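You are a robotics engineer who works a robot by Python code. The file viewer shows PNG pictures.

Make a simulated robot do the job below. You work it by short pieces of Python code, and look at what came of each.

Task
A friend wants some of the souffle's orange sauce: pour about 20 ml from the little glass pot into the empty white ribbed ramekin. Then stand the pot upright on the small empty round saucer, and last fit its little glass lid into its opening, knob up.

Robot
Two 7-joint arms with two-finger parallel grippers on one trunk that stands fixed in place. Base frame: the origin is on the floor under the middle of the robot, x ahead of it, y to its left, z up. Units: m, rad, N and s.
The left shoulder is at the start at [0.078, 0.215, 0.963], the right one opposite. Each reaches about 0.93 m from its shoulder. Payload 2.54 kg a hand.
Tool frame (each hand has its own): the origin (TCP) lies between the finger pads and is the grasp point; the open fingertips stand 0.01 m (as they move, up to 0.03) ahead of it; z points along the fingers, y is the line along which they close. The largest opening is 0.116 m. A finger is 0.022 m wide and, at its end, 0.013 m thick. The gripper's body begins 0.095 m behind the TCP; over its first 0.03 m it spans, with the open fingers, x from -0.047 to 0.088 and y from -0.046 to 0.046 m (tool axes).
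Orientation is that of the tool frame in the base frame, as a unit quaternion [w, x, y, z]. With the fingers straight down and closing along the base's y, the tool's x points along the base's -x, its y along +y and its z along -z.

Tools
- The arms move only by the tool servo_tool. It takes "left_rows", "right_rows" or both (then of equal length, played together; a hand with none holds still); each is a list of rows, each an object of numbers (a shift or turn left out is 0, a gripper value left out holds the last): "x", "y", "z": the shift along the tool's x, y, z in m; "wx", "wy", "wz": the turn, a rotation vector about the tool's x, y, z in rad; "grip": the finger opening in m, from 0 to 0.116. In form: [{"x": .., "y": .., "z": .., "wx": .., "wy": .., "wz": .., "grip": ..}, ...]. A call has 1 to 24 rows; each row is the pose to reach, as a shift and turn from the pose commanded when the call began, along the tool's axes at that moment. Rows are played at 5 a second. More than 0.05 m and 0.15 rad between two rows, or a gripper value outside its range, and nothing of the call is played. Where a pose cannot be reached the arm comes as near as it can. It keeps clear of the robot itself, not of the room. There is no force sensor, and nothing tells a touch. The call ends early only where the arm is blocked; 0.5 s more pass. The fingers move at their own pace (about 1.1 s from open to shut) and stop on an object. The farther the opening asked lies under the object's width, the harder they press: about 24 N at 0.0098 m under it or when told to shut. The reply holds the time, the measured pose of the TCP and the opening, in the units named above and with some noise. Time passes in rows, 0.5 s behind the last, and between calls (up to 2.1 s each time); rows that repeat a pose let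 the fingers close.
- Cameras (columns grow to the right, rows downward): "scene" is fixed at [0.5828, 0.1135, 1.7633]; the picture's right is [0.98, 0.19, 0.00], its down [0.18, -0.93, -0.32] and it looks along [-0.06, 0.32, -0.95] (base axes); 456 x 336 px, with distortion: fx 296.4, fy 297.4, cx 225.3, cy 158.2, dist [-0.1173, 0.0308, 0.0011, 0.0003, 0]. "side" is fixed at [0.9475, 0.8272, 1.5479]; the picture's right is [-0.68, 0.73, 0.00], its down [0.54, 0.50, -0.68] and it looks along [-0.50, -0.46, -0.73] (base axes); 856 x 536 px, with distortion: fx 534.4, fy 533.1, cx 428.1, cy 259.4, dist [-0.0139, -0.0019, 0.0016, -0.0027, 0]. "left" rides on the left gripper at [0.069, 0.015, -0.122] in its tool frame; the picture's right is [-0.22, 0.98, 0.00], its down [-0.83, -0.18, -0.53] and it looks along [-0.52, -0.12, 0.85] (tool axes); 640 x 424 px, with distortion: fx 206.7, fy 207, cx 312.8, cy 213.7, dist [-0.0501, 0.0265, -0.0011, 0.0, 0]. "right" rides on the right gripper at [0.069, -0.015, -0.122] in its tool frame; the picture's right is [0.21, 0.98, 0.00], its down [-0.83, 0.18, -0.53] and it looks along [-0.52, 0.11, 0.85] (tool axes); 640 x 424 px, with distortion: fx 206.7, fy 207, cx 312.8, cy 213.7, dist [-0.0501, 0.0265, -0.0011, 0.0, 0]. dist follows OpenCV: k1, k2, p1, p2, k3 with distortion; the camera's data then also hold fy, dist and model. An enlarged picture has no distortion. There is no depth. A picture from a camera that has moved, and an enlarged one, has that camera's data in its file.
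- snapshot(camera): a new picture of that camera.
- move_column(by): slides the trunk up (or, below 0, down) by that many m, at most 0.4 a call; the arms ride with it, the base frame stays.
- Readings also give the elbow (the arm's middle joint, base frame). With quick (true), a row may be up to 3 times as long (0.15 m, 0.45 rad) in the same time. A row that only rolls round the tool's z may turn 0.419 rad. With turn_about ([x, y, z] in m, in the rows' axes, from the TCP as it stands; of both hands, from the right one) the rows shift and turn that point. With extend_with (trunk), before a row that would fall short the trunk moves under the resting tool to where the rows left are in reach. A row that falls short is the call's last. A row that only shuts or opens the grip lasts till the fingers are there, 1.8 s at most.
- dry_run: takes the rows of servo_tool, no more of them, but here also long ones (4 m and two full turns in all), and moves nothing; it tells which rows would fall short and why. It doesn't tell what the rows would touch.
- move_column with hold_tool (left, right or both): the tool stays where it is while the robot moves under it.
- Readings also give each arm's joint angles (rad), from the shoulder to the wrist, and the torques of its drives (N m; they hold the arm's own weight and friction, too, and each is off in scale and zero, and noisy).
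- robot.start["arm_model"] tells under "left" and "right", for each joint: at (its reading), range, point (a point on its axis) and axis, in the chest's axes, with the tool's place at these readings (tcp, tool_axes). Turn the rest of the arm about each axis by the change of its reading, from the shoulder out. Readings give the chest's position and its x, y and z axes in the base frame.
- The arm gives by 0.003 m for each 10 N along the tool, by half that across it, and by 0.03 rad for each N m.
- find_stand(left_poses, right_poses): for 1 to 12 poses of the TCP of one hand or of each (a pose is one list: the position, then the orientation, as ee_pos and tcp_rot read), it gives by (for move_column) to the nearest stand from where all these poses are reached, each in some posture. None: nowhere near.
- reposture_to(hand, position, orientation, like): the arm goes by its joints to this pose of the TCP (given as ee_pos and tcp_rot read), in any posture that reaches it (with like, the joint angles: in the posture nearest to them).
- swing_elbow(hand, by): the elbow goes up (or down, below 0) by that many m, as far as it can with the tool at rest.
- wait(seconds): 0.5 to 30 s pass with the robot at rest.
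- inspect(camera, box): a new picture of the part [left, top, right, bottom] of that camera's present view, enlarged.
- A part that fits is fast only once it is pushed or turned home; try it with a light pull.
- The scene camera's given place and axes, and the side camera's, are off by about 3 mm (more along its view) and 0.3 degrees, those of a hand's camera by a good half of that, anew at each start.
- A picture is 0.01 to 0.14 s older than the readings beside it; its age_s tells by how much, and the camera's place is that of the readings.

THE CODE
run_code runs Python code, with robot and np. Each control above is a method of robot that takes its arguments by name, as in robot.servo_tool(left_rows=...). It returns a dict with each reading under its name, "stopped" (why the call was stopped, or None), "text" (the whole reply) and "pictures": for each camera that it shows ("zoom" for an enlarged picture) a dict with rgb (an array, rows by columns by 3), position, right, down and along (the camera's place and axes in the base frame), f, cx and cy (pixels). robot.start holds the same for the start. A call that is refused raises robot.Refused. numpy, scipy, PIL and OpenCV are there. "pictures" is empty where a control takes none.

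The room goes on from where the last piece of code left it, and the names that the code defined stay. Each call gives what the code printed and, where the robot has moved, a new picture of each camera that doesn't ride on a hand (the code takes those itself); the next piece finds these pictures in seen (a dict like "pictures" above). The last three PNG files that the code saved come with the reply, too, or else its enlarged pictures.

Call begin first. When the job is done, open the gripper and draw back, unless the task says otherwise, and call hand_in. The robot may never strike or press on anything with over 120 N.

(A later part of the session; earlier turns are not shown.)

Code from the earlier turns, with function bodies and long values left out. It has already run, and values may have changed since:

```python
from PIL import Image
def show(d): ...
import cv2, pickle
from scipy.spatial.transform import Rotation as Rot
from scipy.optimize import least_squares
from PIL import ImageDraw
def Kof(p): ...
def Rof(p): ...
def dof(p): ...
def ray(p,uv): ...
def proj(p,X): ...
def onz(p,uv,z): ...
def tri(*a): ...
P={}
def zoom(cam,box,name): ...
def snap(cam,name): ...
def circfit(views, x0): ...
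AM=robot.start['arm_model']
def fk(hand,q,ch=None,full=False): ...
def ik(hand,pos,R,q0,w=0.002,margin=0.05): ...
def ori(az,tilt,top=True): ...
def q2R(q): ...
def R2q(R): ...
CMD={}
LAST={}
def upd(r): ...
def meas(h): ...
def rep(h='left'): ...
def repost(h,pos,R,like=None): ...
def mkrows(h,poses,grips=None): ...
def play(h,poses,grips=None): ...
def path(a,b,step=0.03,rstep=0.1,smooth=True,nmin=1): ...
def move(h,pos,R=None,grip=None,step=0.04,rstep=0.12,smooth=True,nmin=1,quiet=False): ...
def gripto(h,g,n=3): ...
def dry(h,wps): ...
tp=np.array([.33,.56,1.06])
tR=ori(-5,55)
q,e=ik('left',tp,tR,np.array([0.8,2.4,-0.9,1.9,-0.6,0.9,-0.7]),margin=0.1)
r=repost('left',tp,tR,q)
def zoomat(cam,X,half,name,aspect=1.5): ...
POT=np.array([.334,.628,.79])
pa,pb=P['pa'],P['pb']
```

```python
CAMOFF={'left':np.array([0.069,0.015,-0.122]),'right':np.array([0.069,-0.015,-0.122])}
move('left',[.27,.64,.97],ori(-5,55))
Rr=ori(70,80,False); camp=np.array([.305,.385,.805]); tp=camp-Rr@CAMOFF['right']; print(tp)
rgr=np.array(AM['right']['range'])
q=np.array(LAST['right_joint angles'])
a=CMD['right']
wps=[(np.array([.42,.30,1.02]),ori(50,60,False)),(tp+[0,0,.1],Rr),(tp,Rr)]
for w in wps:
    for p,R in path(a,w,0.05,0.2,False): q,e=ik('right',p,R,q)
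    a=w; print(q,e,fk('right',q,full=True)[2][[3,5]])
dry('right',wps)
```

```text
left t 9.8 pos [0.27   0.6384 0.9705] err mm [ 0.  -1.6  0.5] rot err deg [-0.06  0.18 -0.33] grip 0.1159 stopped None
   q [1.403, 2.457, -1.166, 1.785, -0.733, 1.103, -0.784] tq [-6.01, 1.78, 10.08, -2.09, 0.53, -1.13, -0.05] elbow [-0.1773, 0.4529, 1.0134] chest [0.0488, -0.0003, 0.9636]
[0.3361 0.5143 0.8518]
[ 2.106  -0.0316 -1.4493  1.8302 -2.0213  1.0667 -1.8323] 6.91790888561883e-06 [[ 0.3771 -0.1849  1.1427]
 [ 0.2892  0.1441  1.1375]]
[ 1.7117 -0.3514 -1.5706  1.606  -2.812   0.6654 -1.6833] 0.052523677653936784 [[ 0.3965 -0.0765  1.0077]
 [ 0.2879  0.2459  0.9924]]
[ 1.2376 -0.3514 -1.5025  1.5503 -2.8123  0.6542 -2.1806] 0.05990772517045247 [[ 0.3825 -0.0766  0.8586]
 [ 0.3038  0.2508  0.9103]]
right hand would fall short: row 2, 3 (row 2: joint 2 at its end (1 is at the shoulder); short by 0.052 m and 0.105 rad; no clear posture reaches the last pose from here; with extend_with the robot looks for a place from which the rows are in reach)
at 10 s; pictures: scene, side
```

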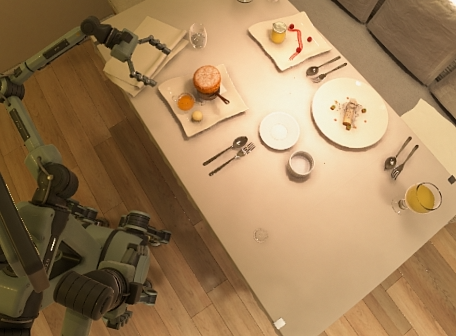

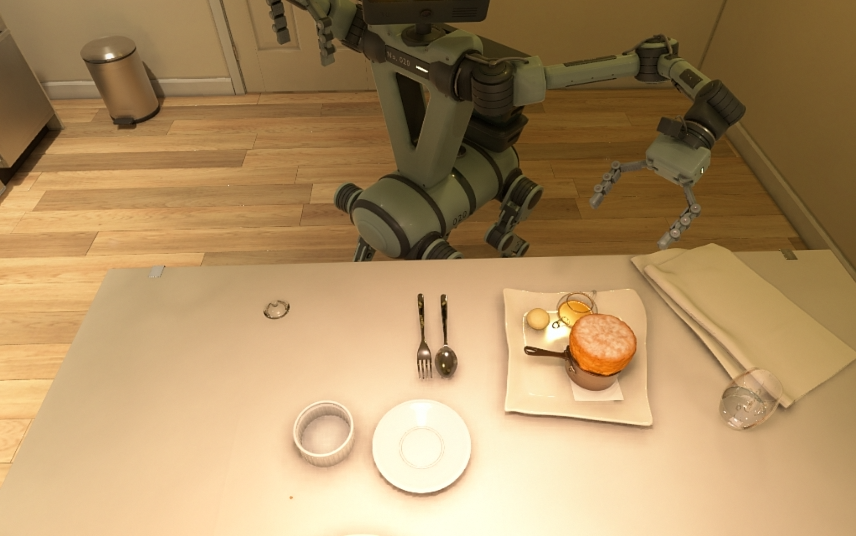

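```python
def simpath(h,wps,q=None,a=None,verbose=True):
    q=np.array(LAST[h+'_joint angles']) if q is None else q
    a=CMD[h] if a is None else a
    for w in wps:
        for p,R in path(a,w,0.05,0.2,False): q,e=ik(h,p,R,q)
        a=w
        if verbose: print('  ',q,round(e,4),fk(h,q,full=True)[2][[3,5]].ravel())
    return q,e
for camp,az,tl in [([.36,.30,.82],75,75),([.38,.32,.82],75,75),([.36,.26,.82],70,75),([.36,.32,.82],55,70)]:
    Rr=ori(az,tl,False); tp=np.array(camp)-Rr@CAMOFF['right']; print(camp,tp)
    wps=[(np.array([.44,.25,1.02]),ori(50,60,False)),(tp+[0,0,.1],Rr),(tp,Rr)]
    simpath('right',wps); dry('right',wps)
```

```text
[0.36, 0.3, 0.82] [0.3806 0.435  0.8551]
   [ 2.0438  0.1169 -1.4238  1.9354 -2.0212  1.076  -1.9009] 0.0 [ 0.3881 -0.2369  1.1245  0.3092  0.0941  1.1375]
   [ 1.7418 -0.2384 -1.5399  1.6465 -2.5477  0.6176 -1.9152] 0.0 [ 0.4083 -0.1137  1.0202  0.3219  0.2157  1.0159]
   [ 1.4365 -0.2398 -1.6082  1.6493 -2.8123  0.6343 -1.953 ] 0.0 [ 0.4101 -0.1133  0.9169  0.3219  0.2157  0.9159]
every row is in reach
[0.38, 0.32, 0.82] [0.4006 0.455  0.8551]
   [ 2.0438  0.1169 -1.4238  1.9354 -2.0212  1.076  -1.9009] 0.0 [ 0.3881 -0.2369  1.1245  0.3092  0.0941  1.1375]
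   [ 1.7461 -0.2818 -1.5524  1.5293 -2.497   0.5497 -1.9724] 0.0 [ 0.4035 -0.0992  1.0205  0.3419  0.2357  1.0159]
   [ 1.4829 -0.285  -1.6356  1.5322 -2.7856  0.5509 -1.9294] 0.0 [ 0.4068 -0.0982  0.9322  0.3419  0.2357  0.9159]
every row is in reach
[0.36, 0.26, 0.82] [0.3923 0.3926 0.8551]
   [ 2.0438  0.1169 -1.4238  1.9354 -2.0212  1.076  -1.9009] 0.0 [ 0.3881 -0.2369  1.1245  0.3092  0.0941  1.1375]
   [ 1.7409 -0.1444 -1.5355  1.787  -2.6109  0.7397 -1.8277] 0.0 [ 0.4164 -0.1457  1.0213  0.3147  0.1794  1.0159]
   [ 1.0537 -0.1795 -1.3479  1.7877 -2.8123  0.8712 -2.4016] 0.0021 [ 0.3765 -0.1341  0.7978  0.3165  0.1791  0.9175]
every row is in reach
[0.36, 0.32, 0.82] [0.427  0.4418 0.8431]
   [ 2.0438  0.1169 -1.4238  1.9354 -2.0212  1.076  -1.9009] 0.0 [ 0.3881 -0.2369  1.1245  0.3092  0.0941  1.1375]
   [ 1.8335 -0.3514 -1.5708  1.5375 -2.5166  0.919  -1.7336] 0.0077 [ 0.3887 -0.0765  1.046   0.3043  0.2527  1.0233]
   [ 1.4692 -0.3514 -1.6118  1.5489 -2.8123  0.9666 -1.8091] 0.0093 [ 0.398  -0.0765  0.9291  0.306   0.2514  0.9245]
every row is in reach
at 10 s; pictures: scene, side
```

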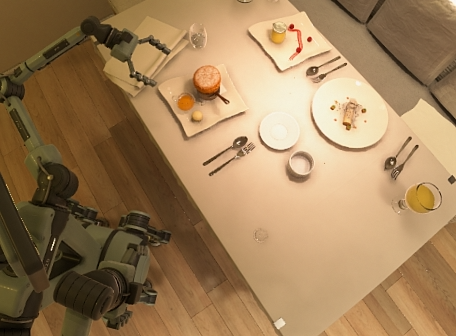

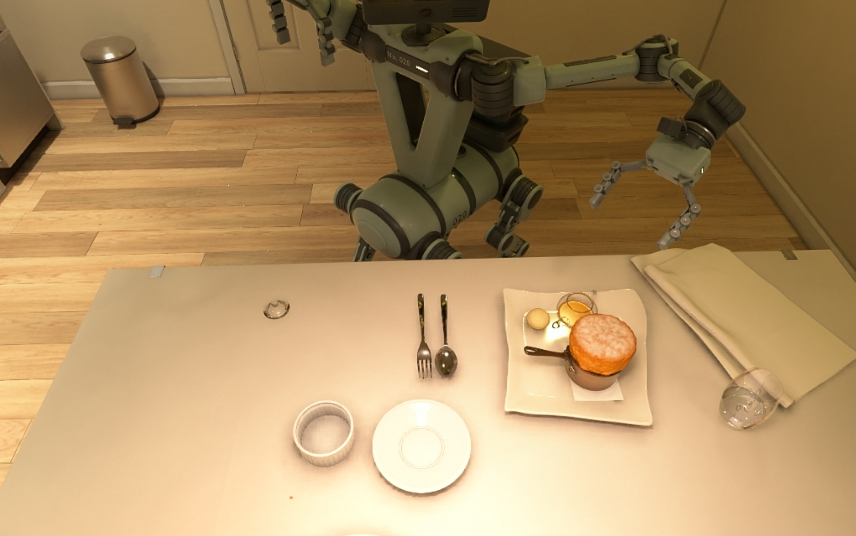

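```python
Rr=ori(75,75,False); tp=np.array([.36,.30,.825])-Rr@CAMOFF['right']
move('right',[.44,.25,1.02],ori(50,60,False))
move('right',tp+[0,0,.1],Rr)
move('right',tp,Rr,step=0.025)
snap('right','r0')
zoomat('right',POT+[.01,0,0],36,'r_prof')
```

```text
right t 13.7 pos [0.4398 0.2505 1.0211] err mm [-0.2  0.5  1.1] rot err deg [-0.13  0.07  0.1 ] grip 0.1159 stopped None
   q [2.129, 0.127, -1.496, 1.937, -1.983, 0.997, -1.861] tq [12.0, 3.75, 8.35, -4.98, -1.14, -0.53, 0.0] elbow [0.3694, -0.2393, 1.1508] chest [0.0481, -0.0002, 0.9642]
right t 15.7 pos [0.3813 0.4351 0.9601] err mm [0.7 0.1 0. ] rot err deg [ 0.07 -0.3   0.03] grip 0.1159 stopped None
   q [1.815, -0.236, -1.581, 1.648, -2.564, 0.579, -1.82] tq [13.49, 2.05, 9.94, -2.5, -0.92, -0.51, 0.0] elbow [0.4055, -0.1112, 1.0418] chest [0.0482, -0.0003, 0.9637]
right t 17.6 pos [0.3805 0.4352 0.8608] err mm [-0.1  0.2  0.7] rot err deg [ 0.02 -0.23  0.08] grip 0.1159 stopped None
   q [1.55, -0.244, -1.665, 1.655, -2.84, 0.609, -1.799] tq [12.66, -0.59, 10.03, 0.32, -1.04, -0.31, 0.07] elbow [0.4133, -0.1152, 0.9529] chest [0.0474, -0.0, 0.9606]
at 18 s; pictures: scene, side, r0.png, r_prof.png
```

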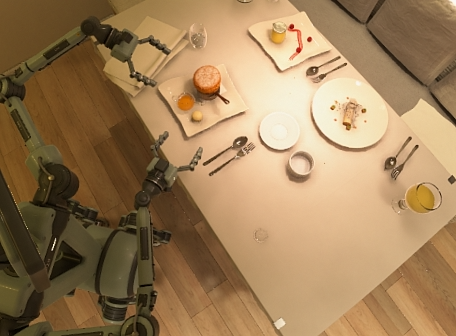

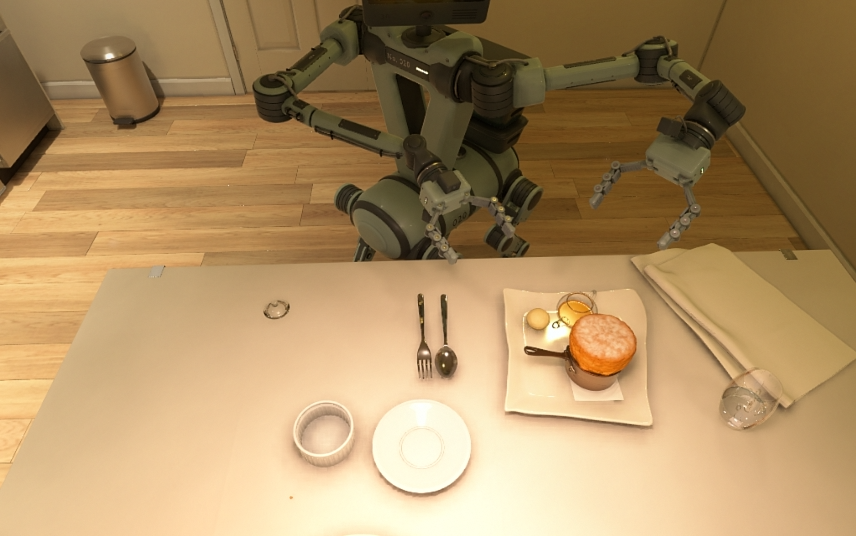

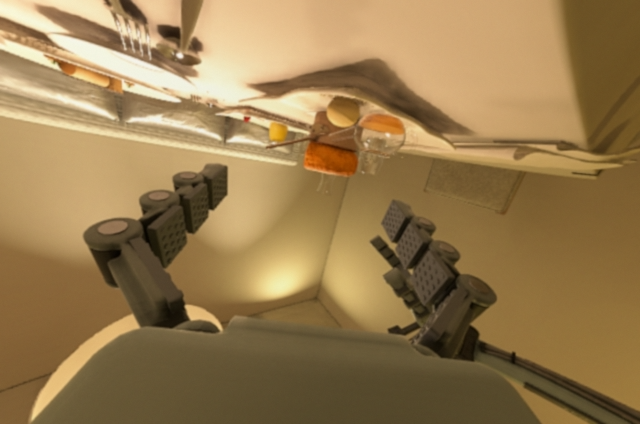

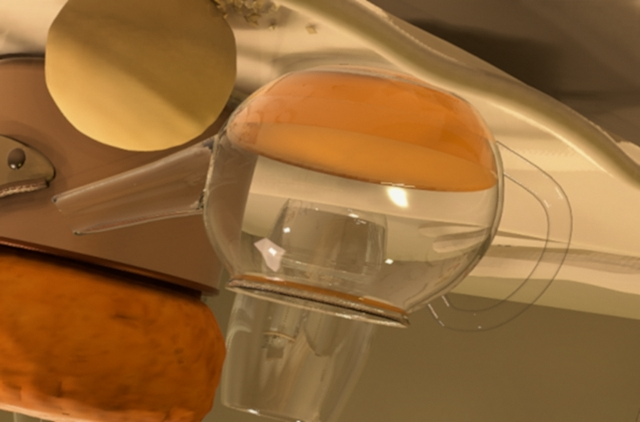

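```python
def rectify(p,O,U,V,ur,vr,res=0.00015,name=None,grid=0.01,marks=None):
    O,U,V=map(lambda a:np.array(a,float),(O,U,V))
    us=np.arange(ur[0],ur[1],res);vs=np.arange(vr[1],vr[0],-res)
    uu,vv=np.meshgrid(us,vs);X=O+uu[...,None]*U+vv[...,None]*V
    c=(X.reshape(-1,3)-np.array(p['position']))@Rof(p).T
    if np.any(dof(p)): uv=proj(p,X.reshape(-1,3))
    else: uv=np.c_[c[:,0]/c[:,2]*p['f']+p['cx'],c[:,1]/c[:,2]*p.get('fy',p['f'])+p['cy']]
    uv=uv.reshape(len(vs),len(us),2).astype(np.float32)
    im=cv2.remap(p['rgb'],uv[...,0],uv[...,1],cv2.INTER_CUBIC)
    if name:
        I=Image.fromarray(im);d=ImageDraw.Draw(I,'RGBA')
        if grid:
            for g in np.arange(np.ceil(ur[0]/grid),ur[1]/grid):
                x=(g*grid-ur[0])/res;d.line([(x,0),(x,I.size[1])],fill=(0,0,255,60));d.text((x+2,2),'%d'%round(g*grid*1000),fill=(0,0,255,255))
            for g in np.arange(np.ceil(vr[0]/grid),vr[1]/grid):
                y=(vr[1]-g*grid)/res;d.line([(0,y),(I.size[0],y)],fill=(0,0,255,60));d.text((2,y+1),'%d'%round(g*grid*1000),fill=(0,0,255,255))
        for pts,col in (marks or []):
            for a in proj_plane(p,pts,O,U,V):
                x=(a[0]-ur[0])/res;y=(vr[1]-a[1])/res;d.ellipse([x-1,y-1,x+1,y+1],fill=col)
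        I.save(name+'.png')
    return im
def proj_plane(p,pts,O,U,V):
    N=np.cross(U,V);o=np.array(p['position']);d=np.array(pts)-o
    t=((O-o)@N)/(d@N);X=o+d*t[:,None]-O
    return np.c_[X@U,X@V]
def hz(az): return np.array([np.cos(np.radians(az)),np.sin(np.radians(az)),0])
Z=np.array([0,0,1.])
rectify(P['r_prof'],[.333,.626,0],hz(-5),Z,(-.062,.078),(.745,.825),name='rect')
print(P['r_prof']['position'])
```

```text
[0.3605 0.2997 0.8262]
at 18 s; pictures: rect.png
```

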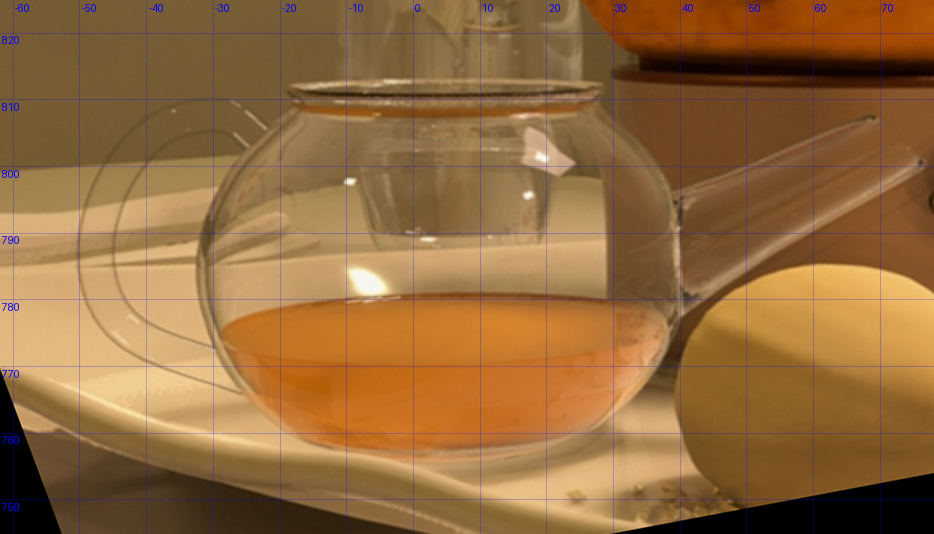

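```python
move('left',[.29,.63,.87],ori(-5,55),grip=0.073)
gripto('left',0.073)
p,R=meas('left')
zoomat('right',p-R[:,2]*0.02,50,'r_f')
rectify(P['r_f'],p+R[:,1]*0.043,R[:,2],R[:,0],(-.10,.05),(-.04,.04),name='rect',res=0.00017)
zoom('left',[200,140,460,310],'l_f')
```

```text
left t 18.9 pos [0.2919 0.6308 0.8698] err mm [ 1.9  0.8 -0.2] rot err deg [ 0.02 -0.08  0.23] grip 0.0732 stopped None
   q [1.491, 2.459, -1.44, 1.901, -0.81, 0.894, -0.866] tq [-6.85, 0.54, 11.11, -1.46, 0.48, -0.9, 0.0] elbow [-0.1804, 0.4494, 0.9833] chest [0.0475, 0.0001, 0.9607]
left t 19.5 pos [0.2919 0.631  0.8703] err mm [1.9 1.  0.3] rot err deg [-0.03  0.02  0.33] grip 0.0732 stopped None
   q [1.489, 2.457, -1.438, 1.899, -0.81, 0.894, -0.864] tq [-7.03, 0.66, 10.81, -1.32, 0.53, -0.97, -0.07] elbow [-0.1786, 0.451, 0.9867] chest [0.0475, 0.0001, 0.9606]
at 20 s; pictures: scene, side, r_f.png, rect.png, l_f.png
```

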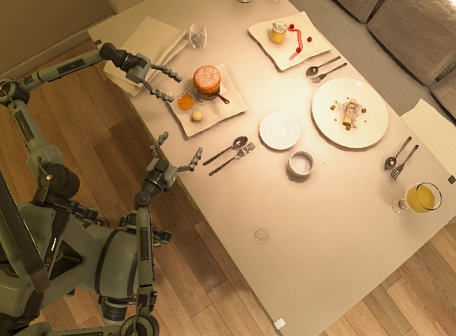

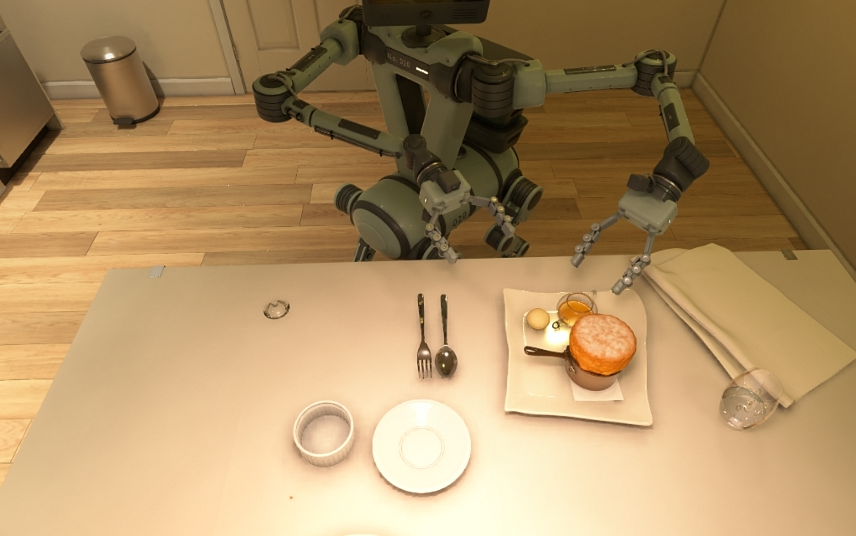

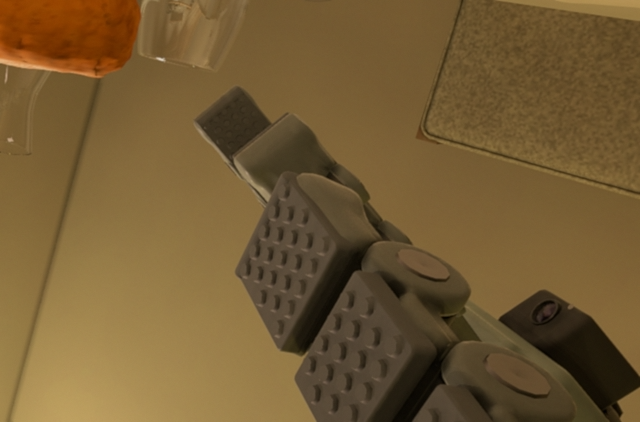

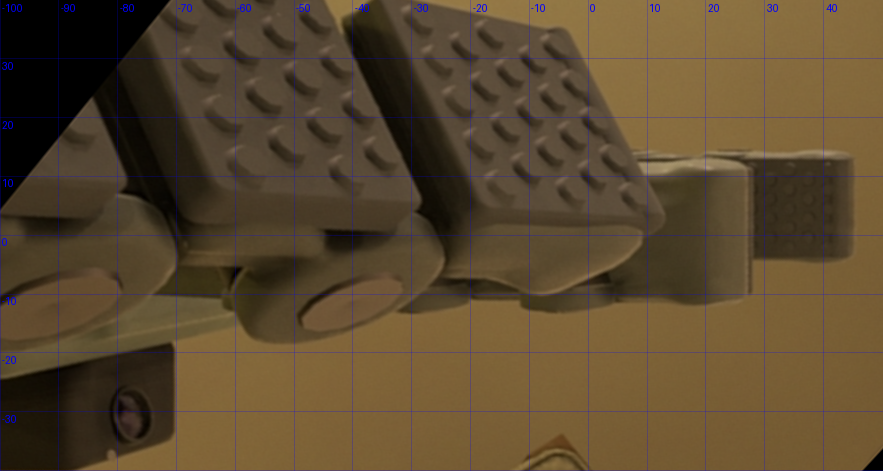

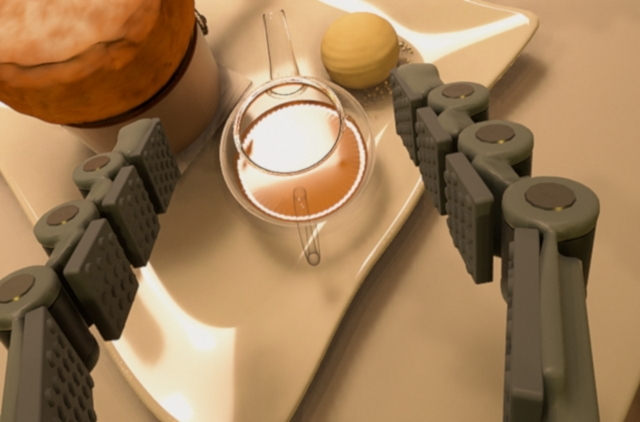

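```python
def intool(pic,pose=None):
    p,R=pose or meas('left')
    d=dict(pic); d['position']=R.T@(np.array(pic['position'])-p)
    for k in('right','down','along'): d[k]=R.T@np.array(pic[k])
    return d
t=intool(P['l_f']); print({k:v for k,v in t.items() if k!='rgb'})
# nominal tool-frame camera, averaged from readings
rectify(t,[0,-0.0366,0],[0,0,1],[1,0,0],(-.07,.04),(-.02,.02),name='rect',res=0.00013)
rectify(t,[0,0,0.011]*np.array([0,0,0])+np.array([0.011,0,0]),[0,1,0],[0,0,1],(-.07,.07),(-.06,.04),name='rect2',res=0.00017)
```

```text
{'position': array([ 0.0682,  0.0163, -0.1222]), 'right': array([-0.2158,  0.9763, -0.0016]), 'down': array([-0.8259, -0.1834, -0.5332]), 'along': array([-0.5209, -0.1138,  0.846 ]), 'f': 497.4, 'cx': 276.9, 'cy': 182.5, 'age_s': 0.019}
at 20 s; pictures: rect.png, rect2.png
```

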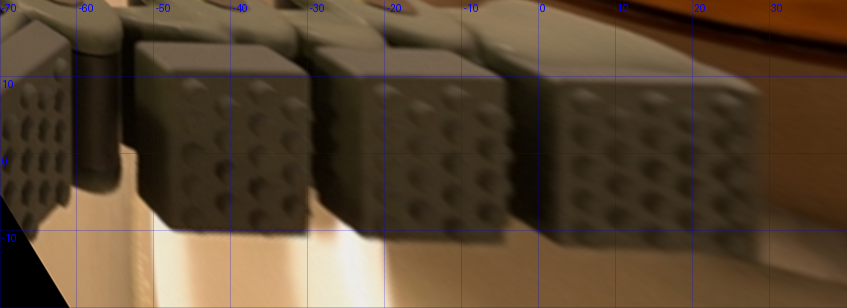

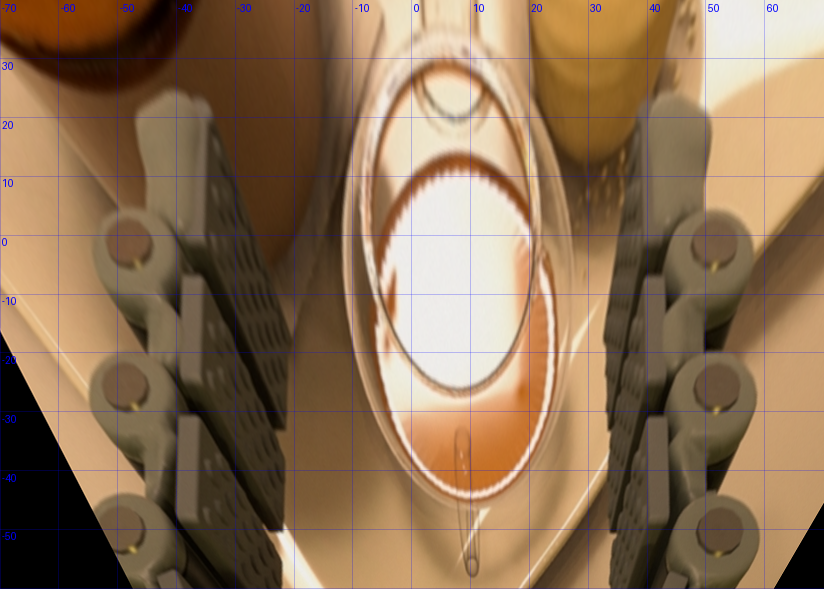

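```python
move('left',[.30,.63,.90],ori(-5,50),grip=0.092)
zoomat('left',[.355,.655,.78],85,'pc')
C0=np.array([.333,.626,0])
rectify(P['pc'],C0+[0,0,.762],hz(-5),hz(85),(-.07,.13),(-.085,.14),name='rect',res=0.0003)
rectify(P['pc'],C0+[0,0,.814],hz(-5),hz(85),(-.07,.13),(-.085,.14),name='rect2',res=0.0003)
```

```text
left t 20.5 pos [0.3001 0.6294 0.9009] err mm [ 0.1 -0.6  0.9] rot err deg [ 0.17 -0.11  0.28] grip 0.0918 stopped None
   q [1.361, 2.417, -1.29, 1.876, -0.824, 0.953, -0.757] tq [-4.52, 2.54, 10.28, -2.23, 0.47, -1.08, -0.07] elbow [-0.1638, 0.462, 1.0178] chest [0.0475, -0.0, 0.9606]
at 21 s; pictures: scene, side, pc.png, rect.png, rect2.png
```

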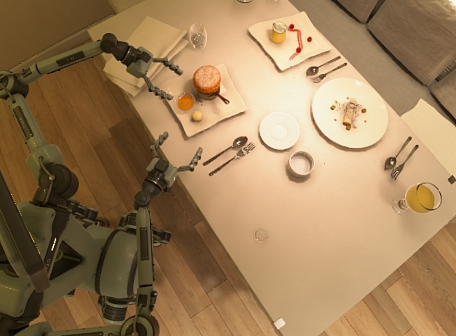

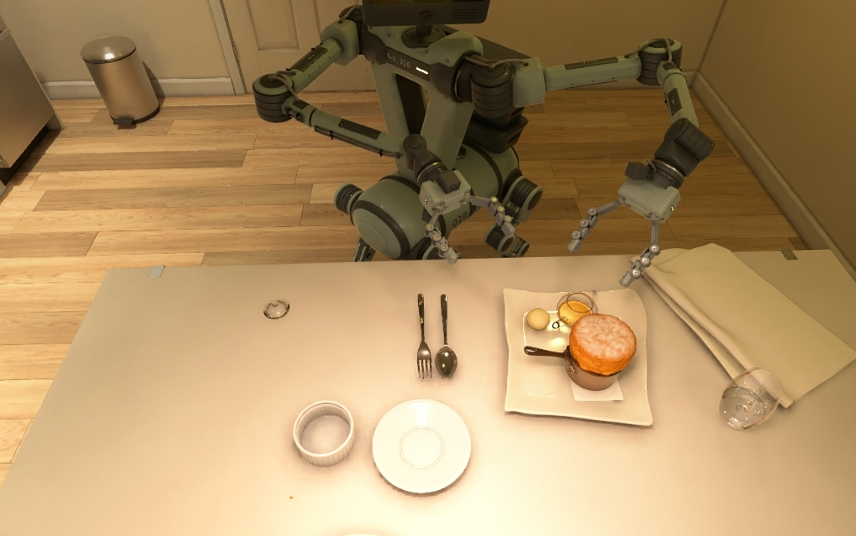

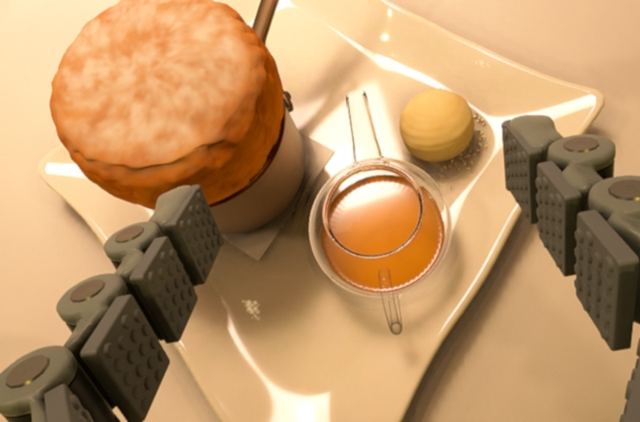

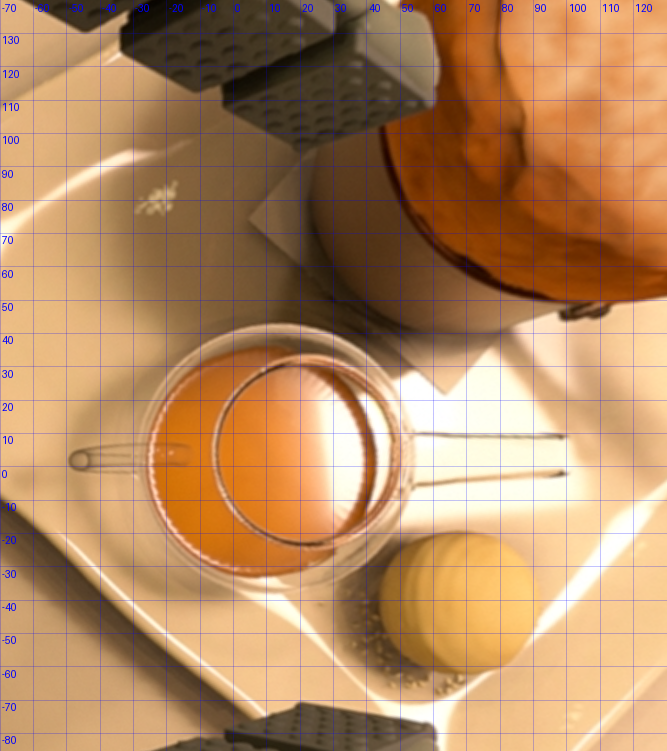

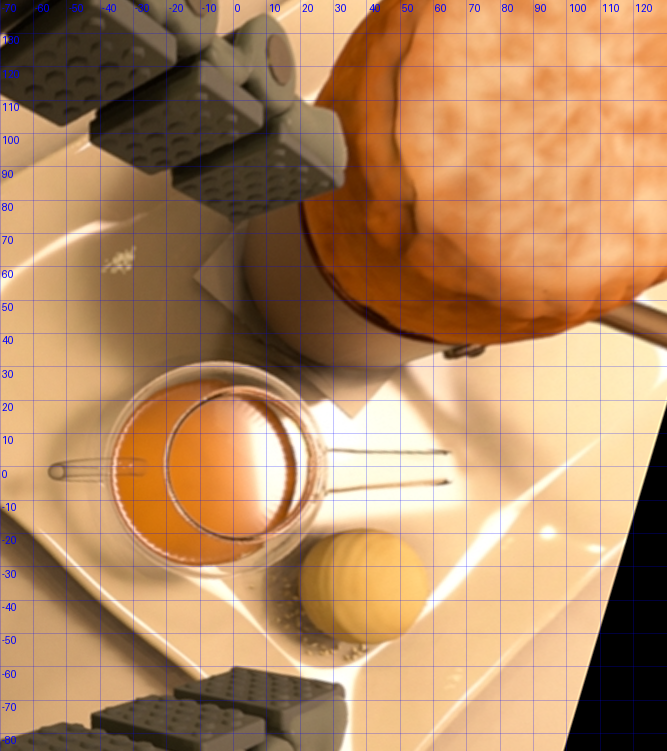

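```python
Rg=ori(-5,55); PC=np.array([.3345,.6263,.786]); Tg=PC+[0,0,.003]-Rg[:,2]*0.011
print(Tg)
move('left',Tg-Rg[:,2]*0.07+[0,0,0.01],Rg,grip=0.090)
move('left',Tg-Rg[:,2]*0.03,Rg,step=0.015)
zoom('left',[200,130,460,302],'l_a')
t=P['l_a']
rectify(t,C0+[0,0,.786],hz(-5),hz(85),(-.08,.08),(-.075,.075),name='rect',res=0.00022)
zoomat('right',POT,42,'r_a')
rectify(P['r_a'],[.333,.626,0],hz(-5),Z,(-.082,.078),(.745,.845),name='rect2',res=0.00018)
```

```text
[0.3255 0.6271 0.7953]
left t 21.7 pos [0.2684 0.6315 0.844 ] err mm [-0.  -0.6 -1.5] rot err deg [ 0.08  0.02 -0.13] grip 0.0905 stopped None
   q [1.532, 2.506, -1.517, 1.901, -0.803, 0.904, -0.951] tq [-8.18, 0.36, 10.98, -0.59, 0.48, -0.79, -0.04] elbow [-0.1957, 0.4409, 0.9733] chest [0.0475, 0.0001, 0.9606]
left t 23.0 pos [0.2998 0.6288 0.8144] err mm [-1.2 -0.4  1.9] rot err deg [-0.07  0.03 -0.33] grip 0.0905 stopped None
   q [1.564, 2.431, -1.614, 1.904, -0.864, 0.805, -0.932] tq [-6.38, 0.3, 11.07, -0.45, 0.44, -0.91, -0.04] elbow [-0.173, 0.4559, 0.9622] chest [0.0487, -0.0002, 0.9627]
at 23 s; pictures: scene, side, rect.png, r_a.png, rect2.png
```

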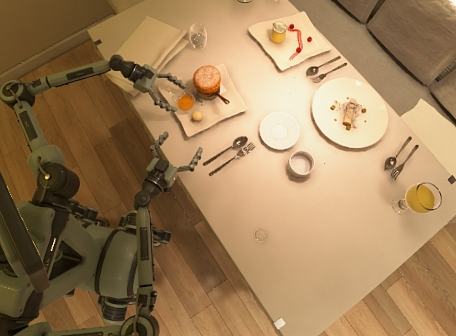

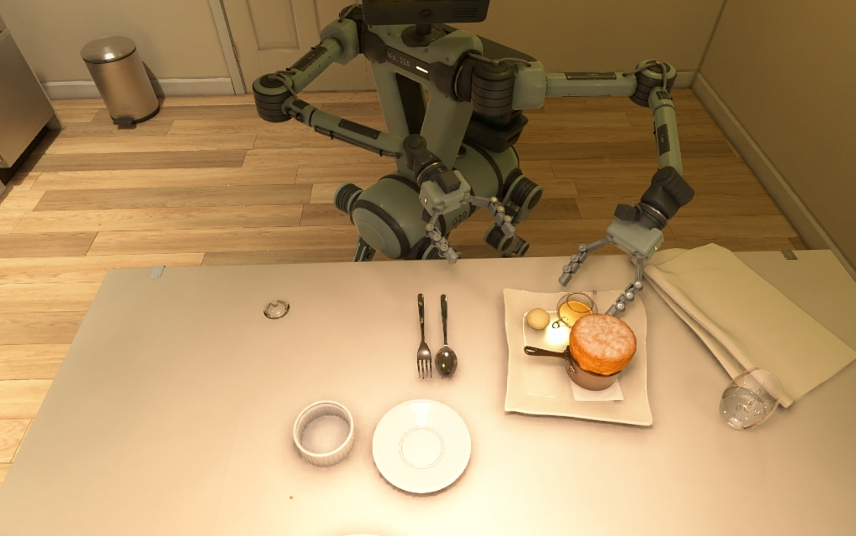

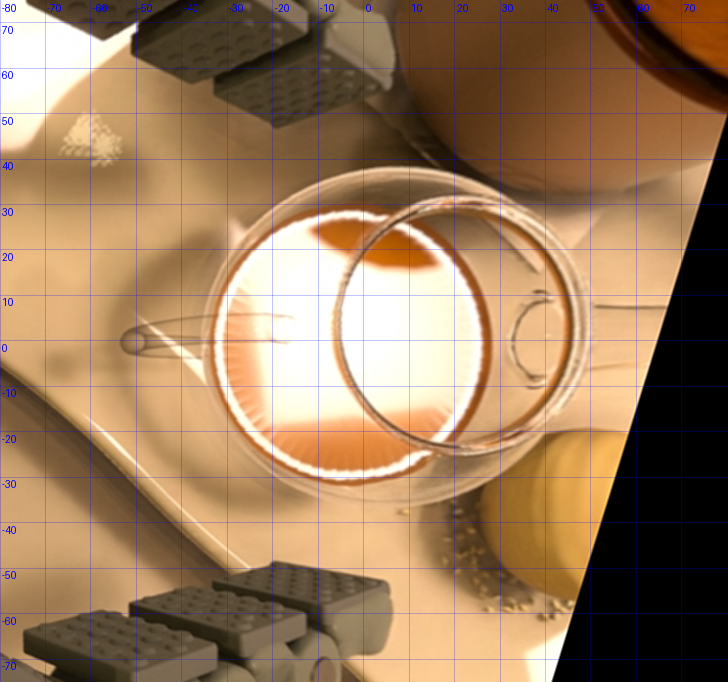

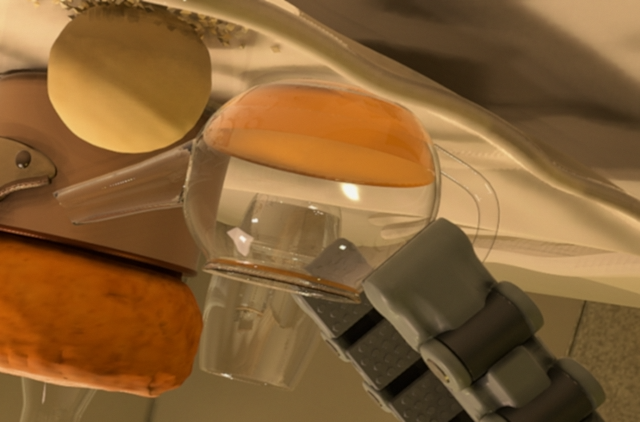

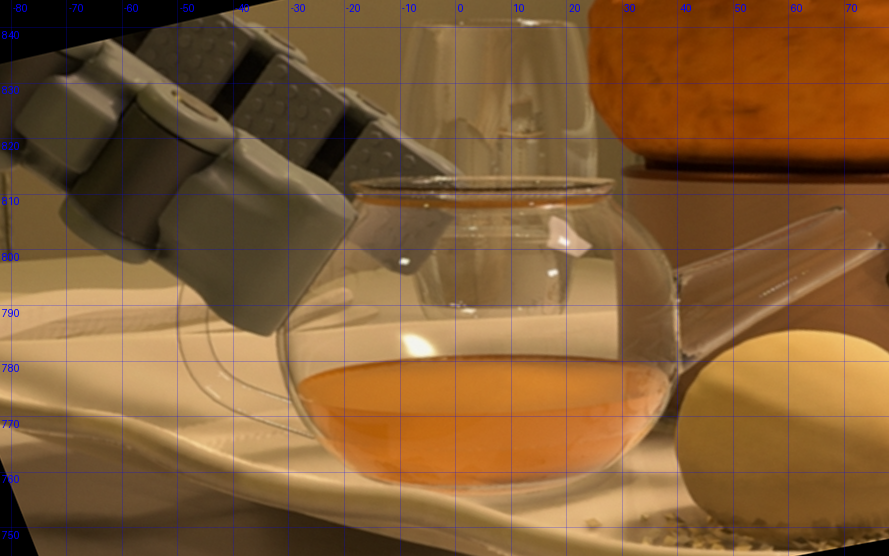

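```python
move('left',Tg,Rg,step=0.01)
zoom('left',[200,130,460,302],'l_a')
t=intool(P['l_a'])
rectify(t,[0,0,0],[0,1,0],[0,0,1],(-.075,.075),(-.06,.08),name='rect',res=0.00022)
zoomat('right',POT,42,'r_a')
rectify(P['r_a'],[.333,.626,0],hz(-5),Z,(-.082,.078),(.745,.845),name='rect2',res=0.00018)
Image.fromarray(P['l_a']['rgb']).save('l_a.png')
```

```text
left t 24.4 pos [0.3256 0.6283 0.7951] err mm [ 0.1  1.2 -0.2] rot err deg [ 0.04  0.02 -0.28] grip 0.0905 stopped None
   q [1.559, 2.368, -1.663, 1.901, -0.887, 0.726, -0.915] tq [-3.57, -0.08, 10.54, -0.47, 0.42, -0.95, -0.07] elbow [-0.1586, 0.4734, 0.9643] chest [0.0488, -0.0002, 0.9627]
at 24 s; pictures: scene, side, r_a.png, rect2.png, l_a.png
```

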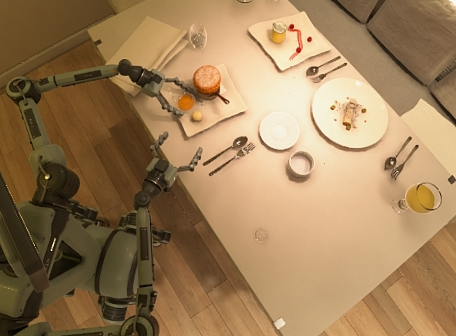

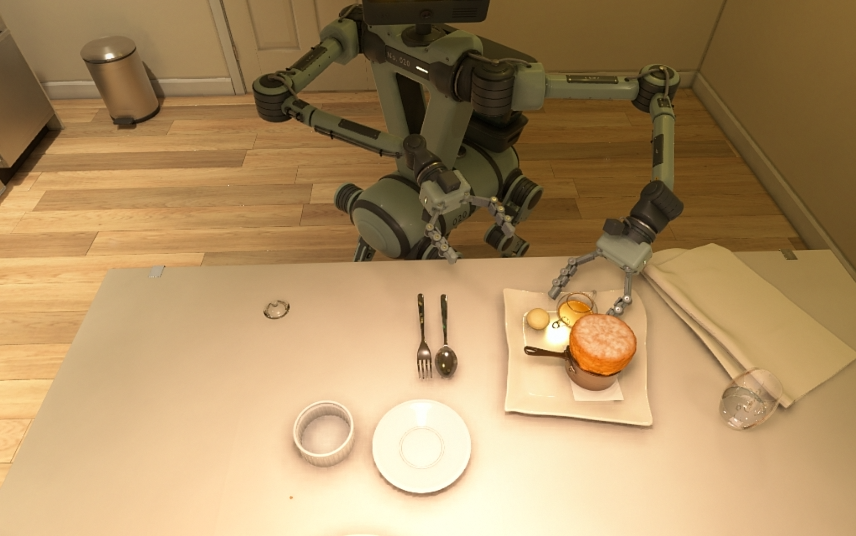

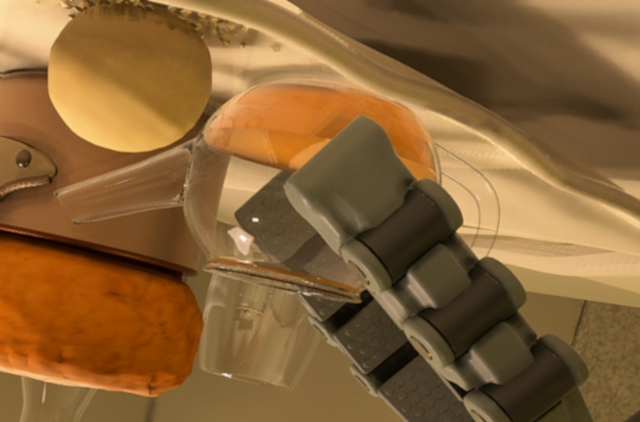

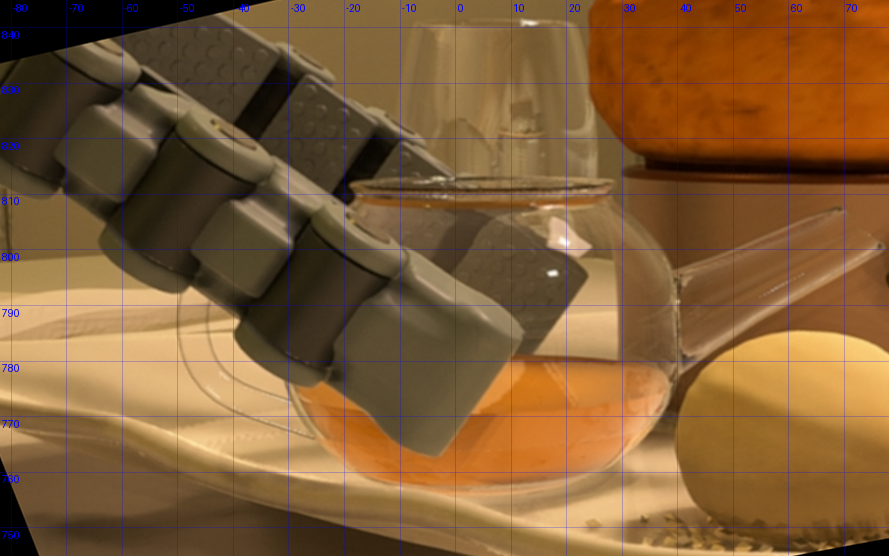

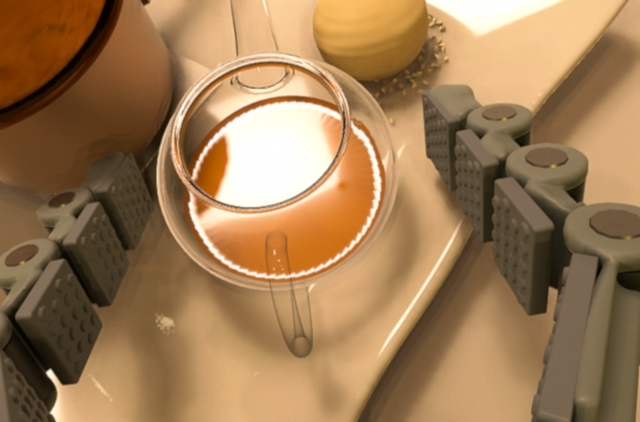

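View /workdir/runs/start0/rect.png

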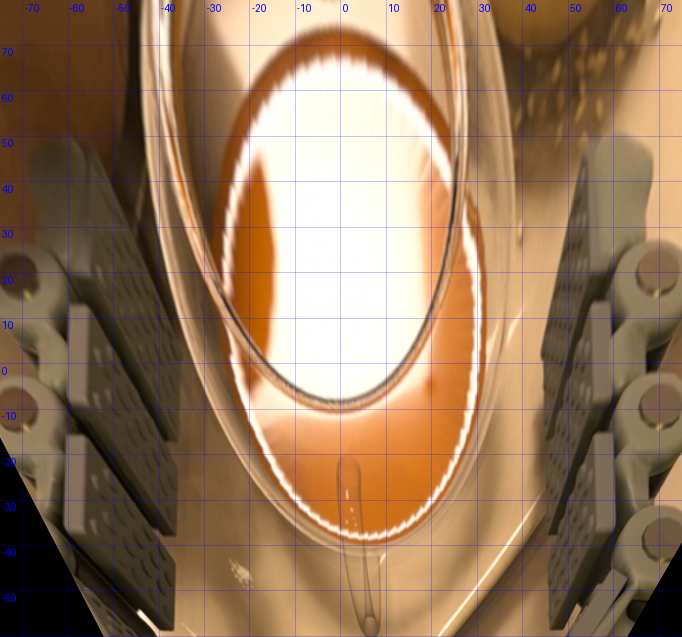

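```python
NOM={'left':dict(position=np.array([0.069,0.015,-0.122])),'right':dict(position=np.array([0.069,-0.015,-0.122]))}
acc=[]
for i in range(12):
    r=robot.snapshot(camera='left'); 
    if i==0: print(r.keys())
    pic=r['pictures']['left']; acc.append(np.r_[pic['position'],pic['right'],pic['down'],pic['along']])
acc=np.array(acc); print(acc.mean(0),acc.std(0))
t=intool(P['l_a']); print(t['position'])
def onplane(p,uv,O,N):
    o,d=ray(p,uv); return o+d*((np.array(O)-o)@N)/(d@N)
for a,b in [((57,200),(500,112)),((19,254),(545,157))]:
    A=onplane(t,a,[.012,0,0],np.array([1.,0,0]));B=onplane(t,b,[.012,0,0],np.array([1.,0,0]));print(A,B,(A+B)/2)
def fitcirc_plane(p,pts,z):
    Q=np.array([onz(p,u,z) for u in pts]);s=least_squares(lambda x:np.hypot(Q[:,0]-x[0],Q[:,1]-x[1])-x[2],[*Q[:,:2].mean(0),.02]);return s.x,np.std(s.fun)
c,sd=fitcirc_plane(P['l_a'],[(172,140),(352,116),(262,54),(252,213),(200,82),(325,185),(195,194),(330,72)],0.8125);print(c,sd)
p,R=meas('left');print(R.T@(np.array([c[0],c[1],.786])-p))
```

```text
dict_keys(['stopped', 'text', 'taken', 'pictures'])
[ 0.2654  0.6164  0.9205 -0.2103 -0.9613 -0.1778 -0.8914  0.2631 -0.3691  0.4016  0.0809 -0.9123] [0. 0. 0. 0. 0. 0. 0. 0. 0. 0. 0. 0.]
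[ 0.0689  0.0173 -0.1202]
[ 0.012  -0.057  -0.0048] [ 0.012   0.0609 -0.0041] [ 0.012   0.0019 -0.0045]
[ 0.012  -0.0569 -0.0287] [ 0.012   0.0609 -0.0286] [ 0.012   0.002  -0.0287]
[0.3349 0.6257 0.0235] 0.00016374472629576649
[-0.002   0.0017  0.013 ]
at 24 s; pictures: none, as the robot has not moved
```

```python
play('left',[CMD['left']]*8,[0.084,0.079,0.075,0.071,0.067,0.064,0.064,0.064]);rep()
upd(robot.wait(seconds=0.5));rep()
GRASP_POSE=meas('left')
zoom('left',[200,130,460,302],'l_g0')
zoomat('right',POT,42,'r_a')
rectify(P['r_a'],[.333,.626,0],hz(-5),Z,(-.082,.078),(.745,.845),name='rect2',res=0.00018)
```

```text
left t 27.6 pos [0.3255 0.6284 0.7952] err mm [-0.   1.3 -0.1] rot err deg [ 0.19  0.17 -0.07] grip 0.0724 stopped None
   q [1.559, 2.368, -1.663, 1.901, -0.887, 0.726, -0.915] tq [-4.44, -0.09, 10.87, -0.16, 0.44, -0.92, -0.1] elbow [-0.1586, 0.4734, 0.9643] chest [0.0487, -0.0002, 0.9627]
left t 28.1 pos [0.3255 0.6284 0.7952] err mm [-0.   1.3 -0.1] rot err deg [ 0.19  0.17 -0.07] grip 0.0724 stopped None
   q [1.559, 2.368, -1.663, 1.901, -0.887, 0.726, -0.915] tq [-4.64, -0.21, 10.68, -0.19, 0.46, -0.94, -0.05] elbow [-0.1586, 0.4734, 0.9643] chest [0.0487, -0.0002, 0.9627]
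at 28 s; pictures: scene, side, l_g0.png, r_a.png, rect2.png
```

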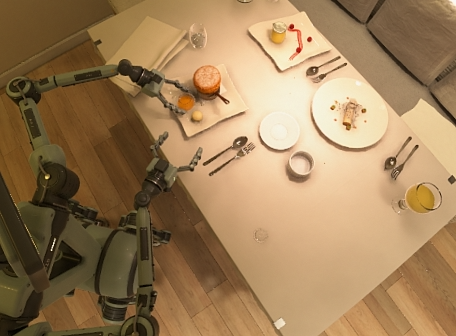

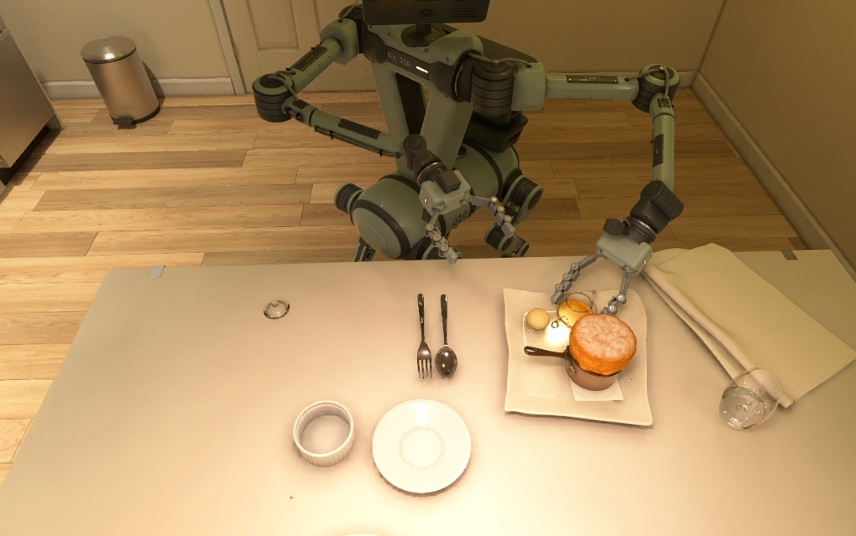

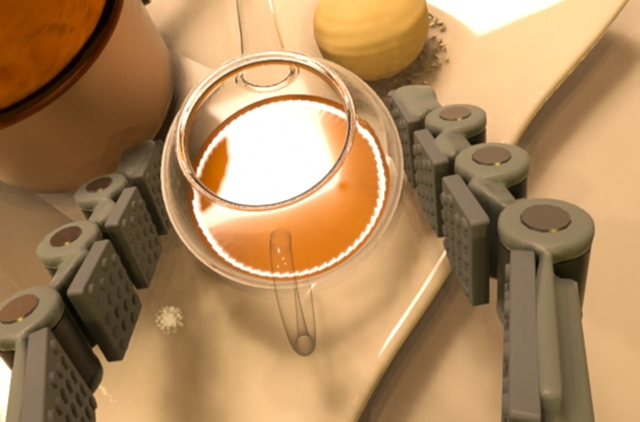

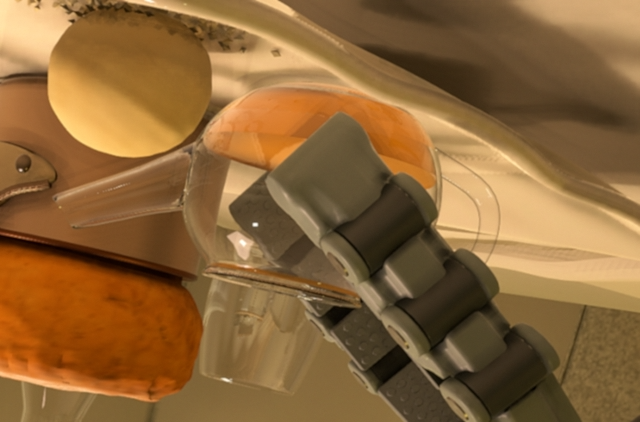

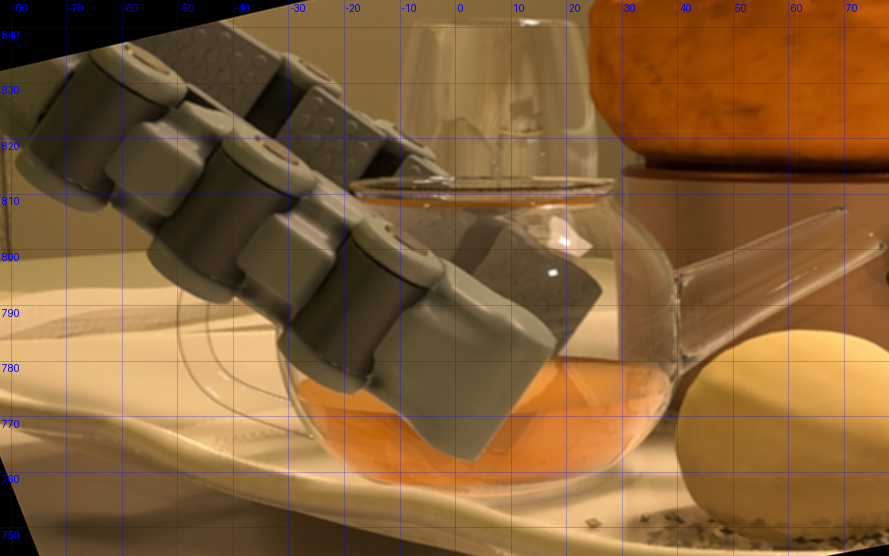

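```python
move('left',Tg+[-.004,0,.03],Rg,step=0.008)
zoom('left',[200,130,460,302],'l_g1')
zoomat('right',POT+[0,0,.03],42,'r_a')
rectify(P['r_a'],[.329,.626,.03],hz(-5),Z,(-.082,.078),(.745,.845),name='rect2',res=0.00018)
```

```text
left t 29.5 pos [0.3217 0.6277 0.8247] err mm [ 0.2  0.6 -0.6] rot err deg [ 0.09  0.17 -0.12] grip 0.0724 stopped None
   q [1.522, 2.384, -1.573, 1.906, -0.869, 0.775, -0.876] tq [-5.11, 0.26, 11.52, -0.28, 0.49, -1.12, -0.05] elbow [-0.161, 0.4709, 0.9753] chest [0.0487, -0.0002, 0.9627]
at 30 s; pictures: scene, side, l_g1.png, r_a.png, rect2.png
```

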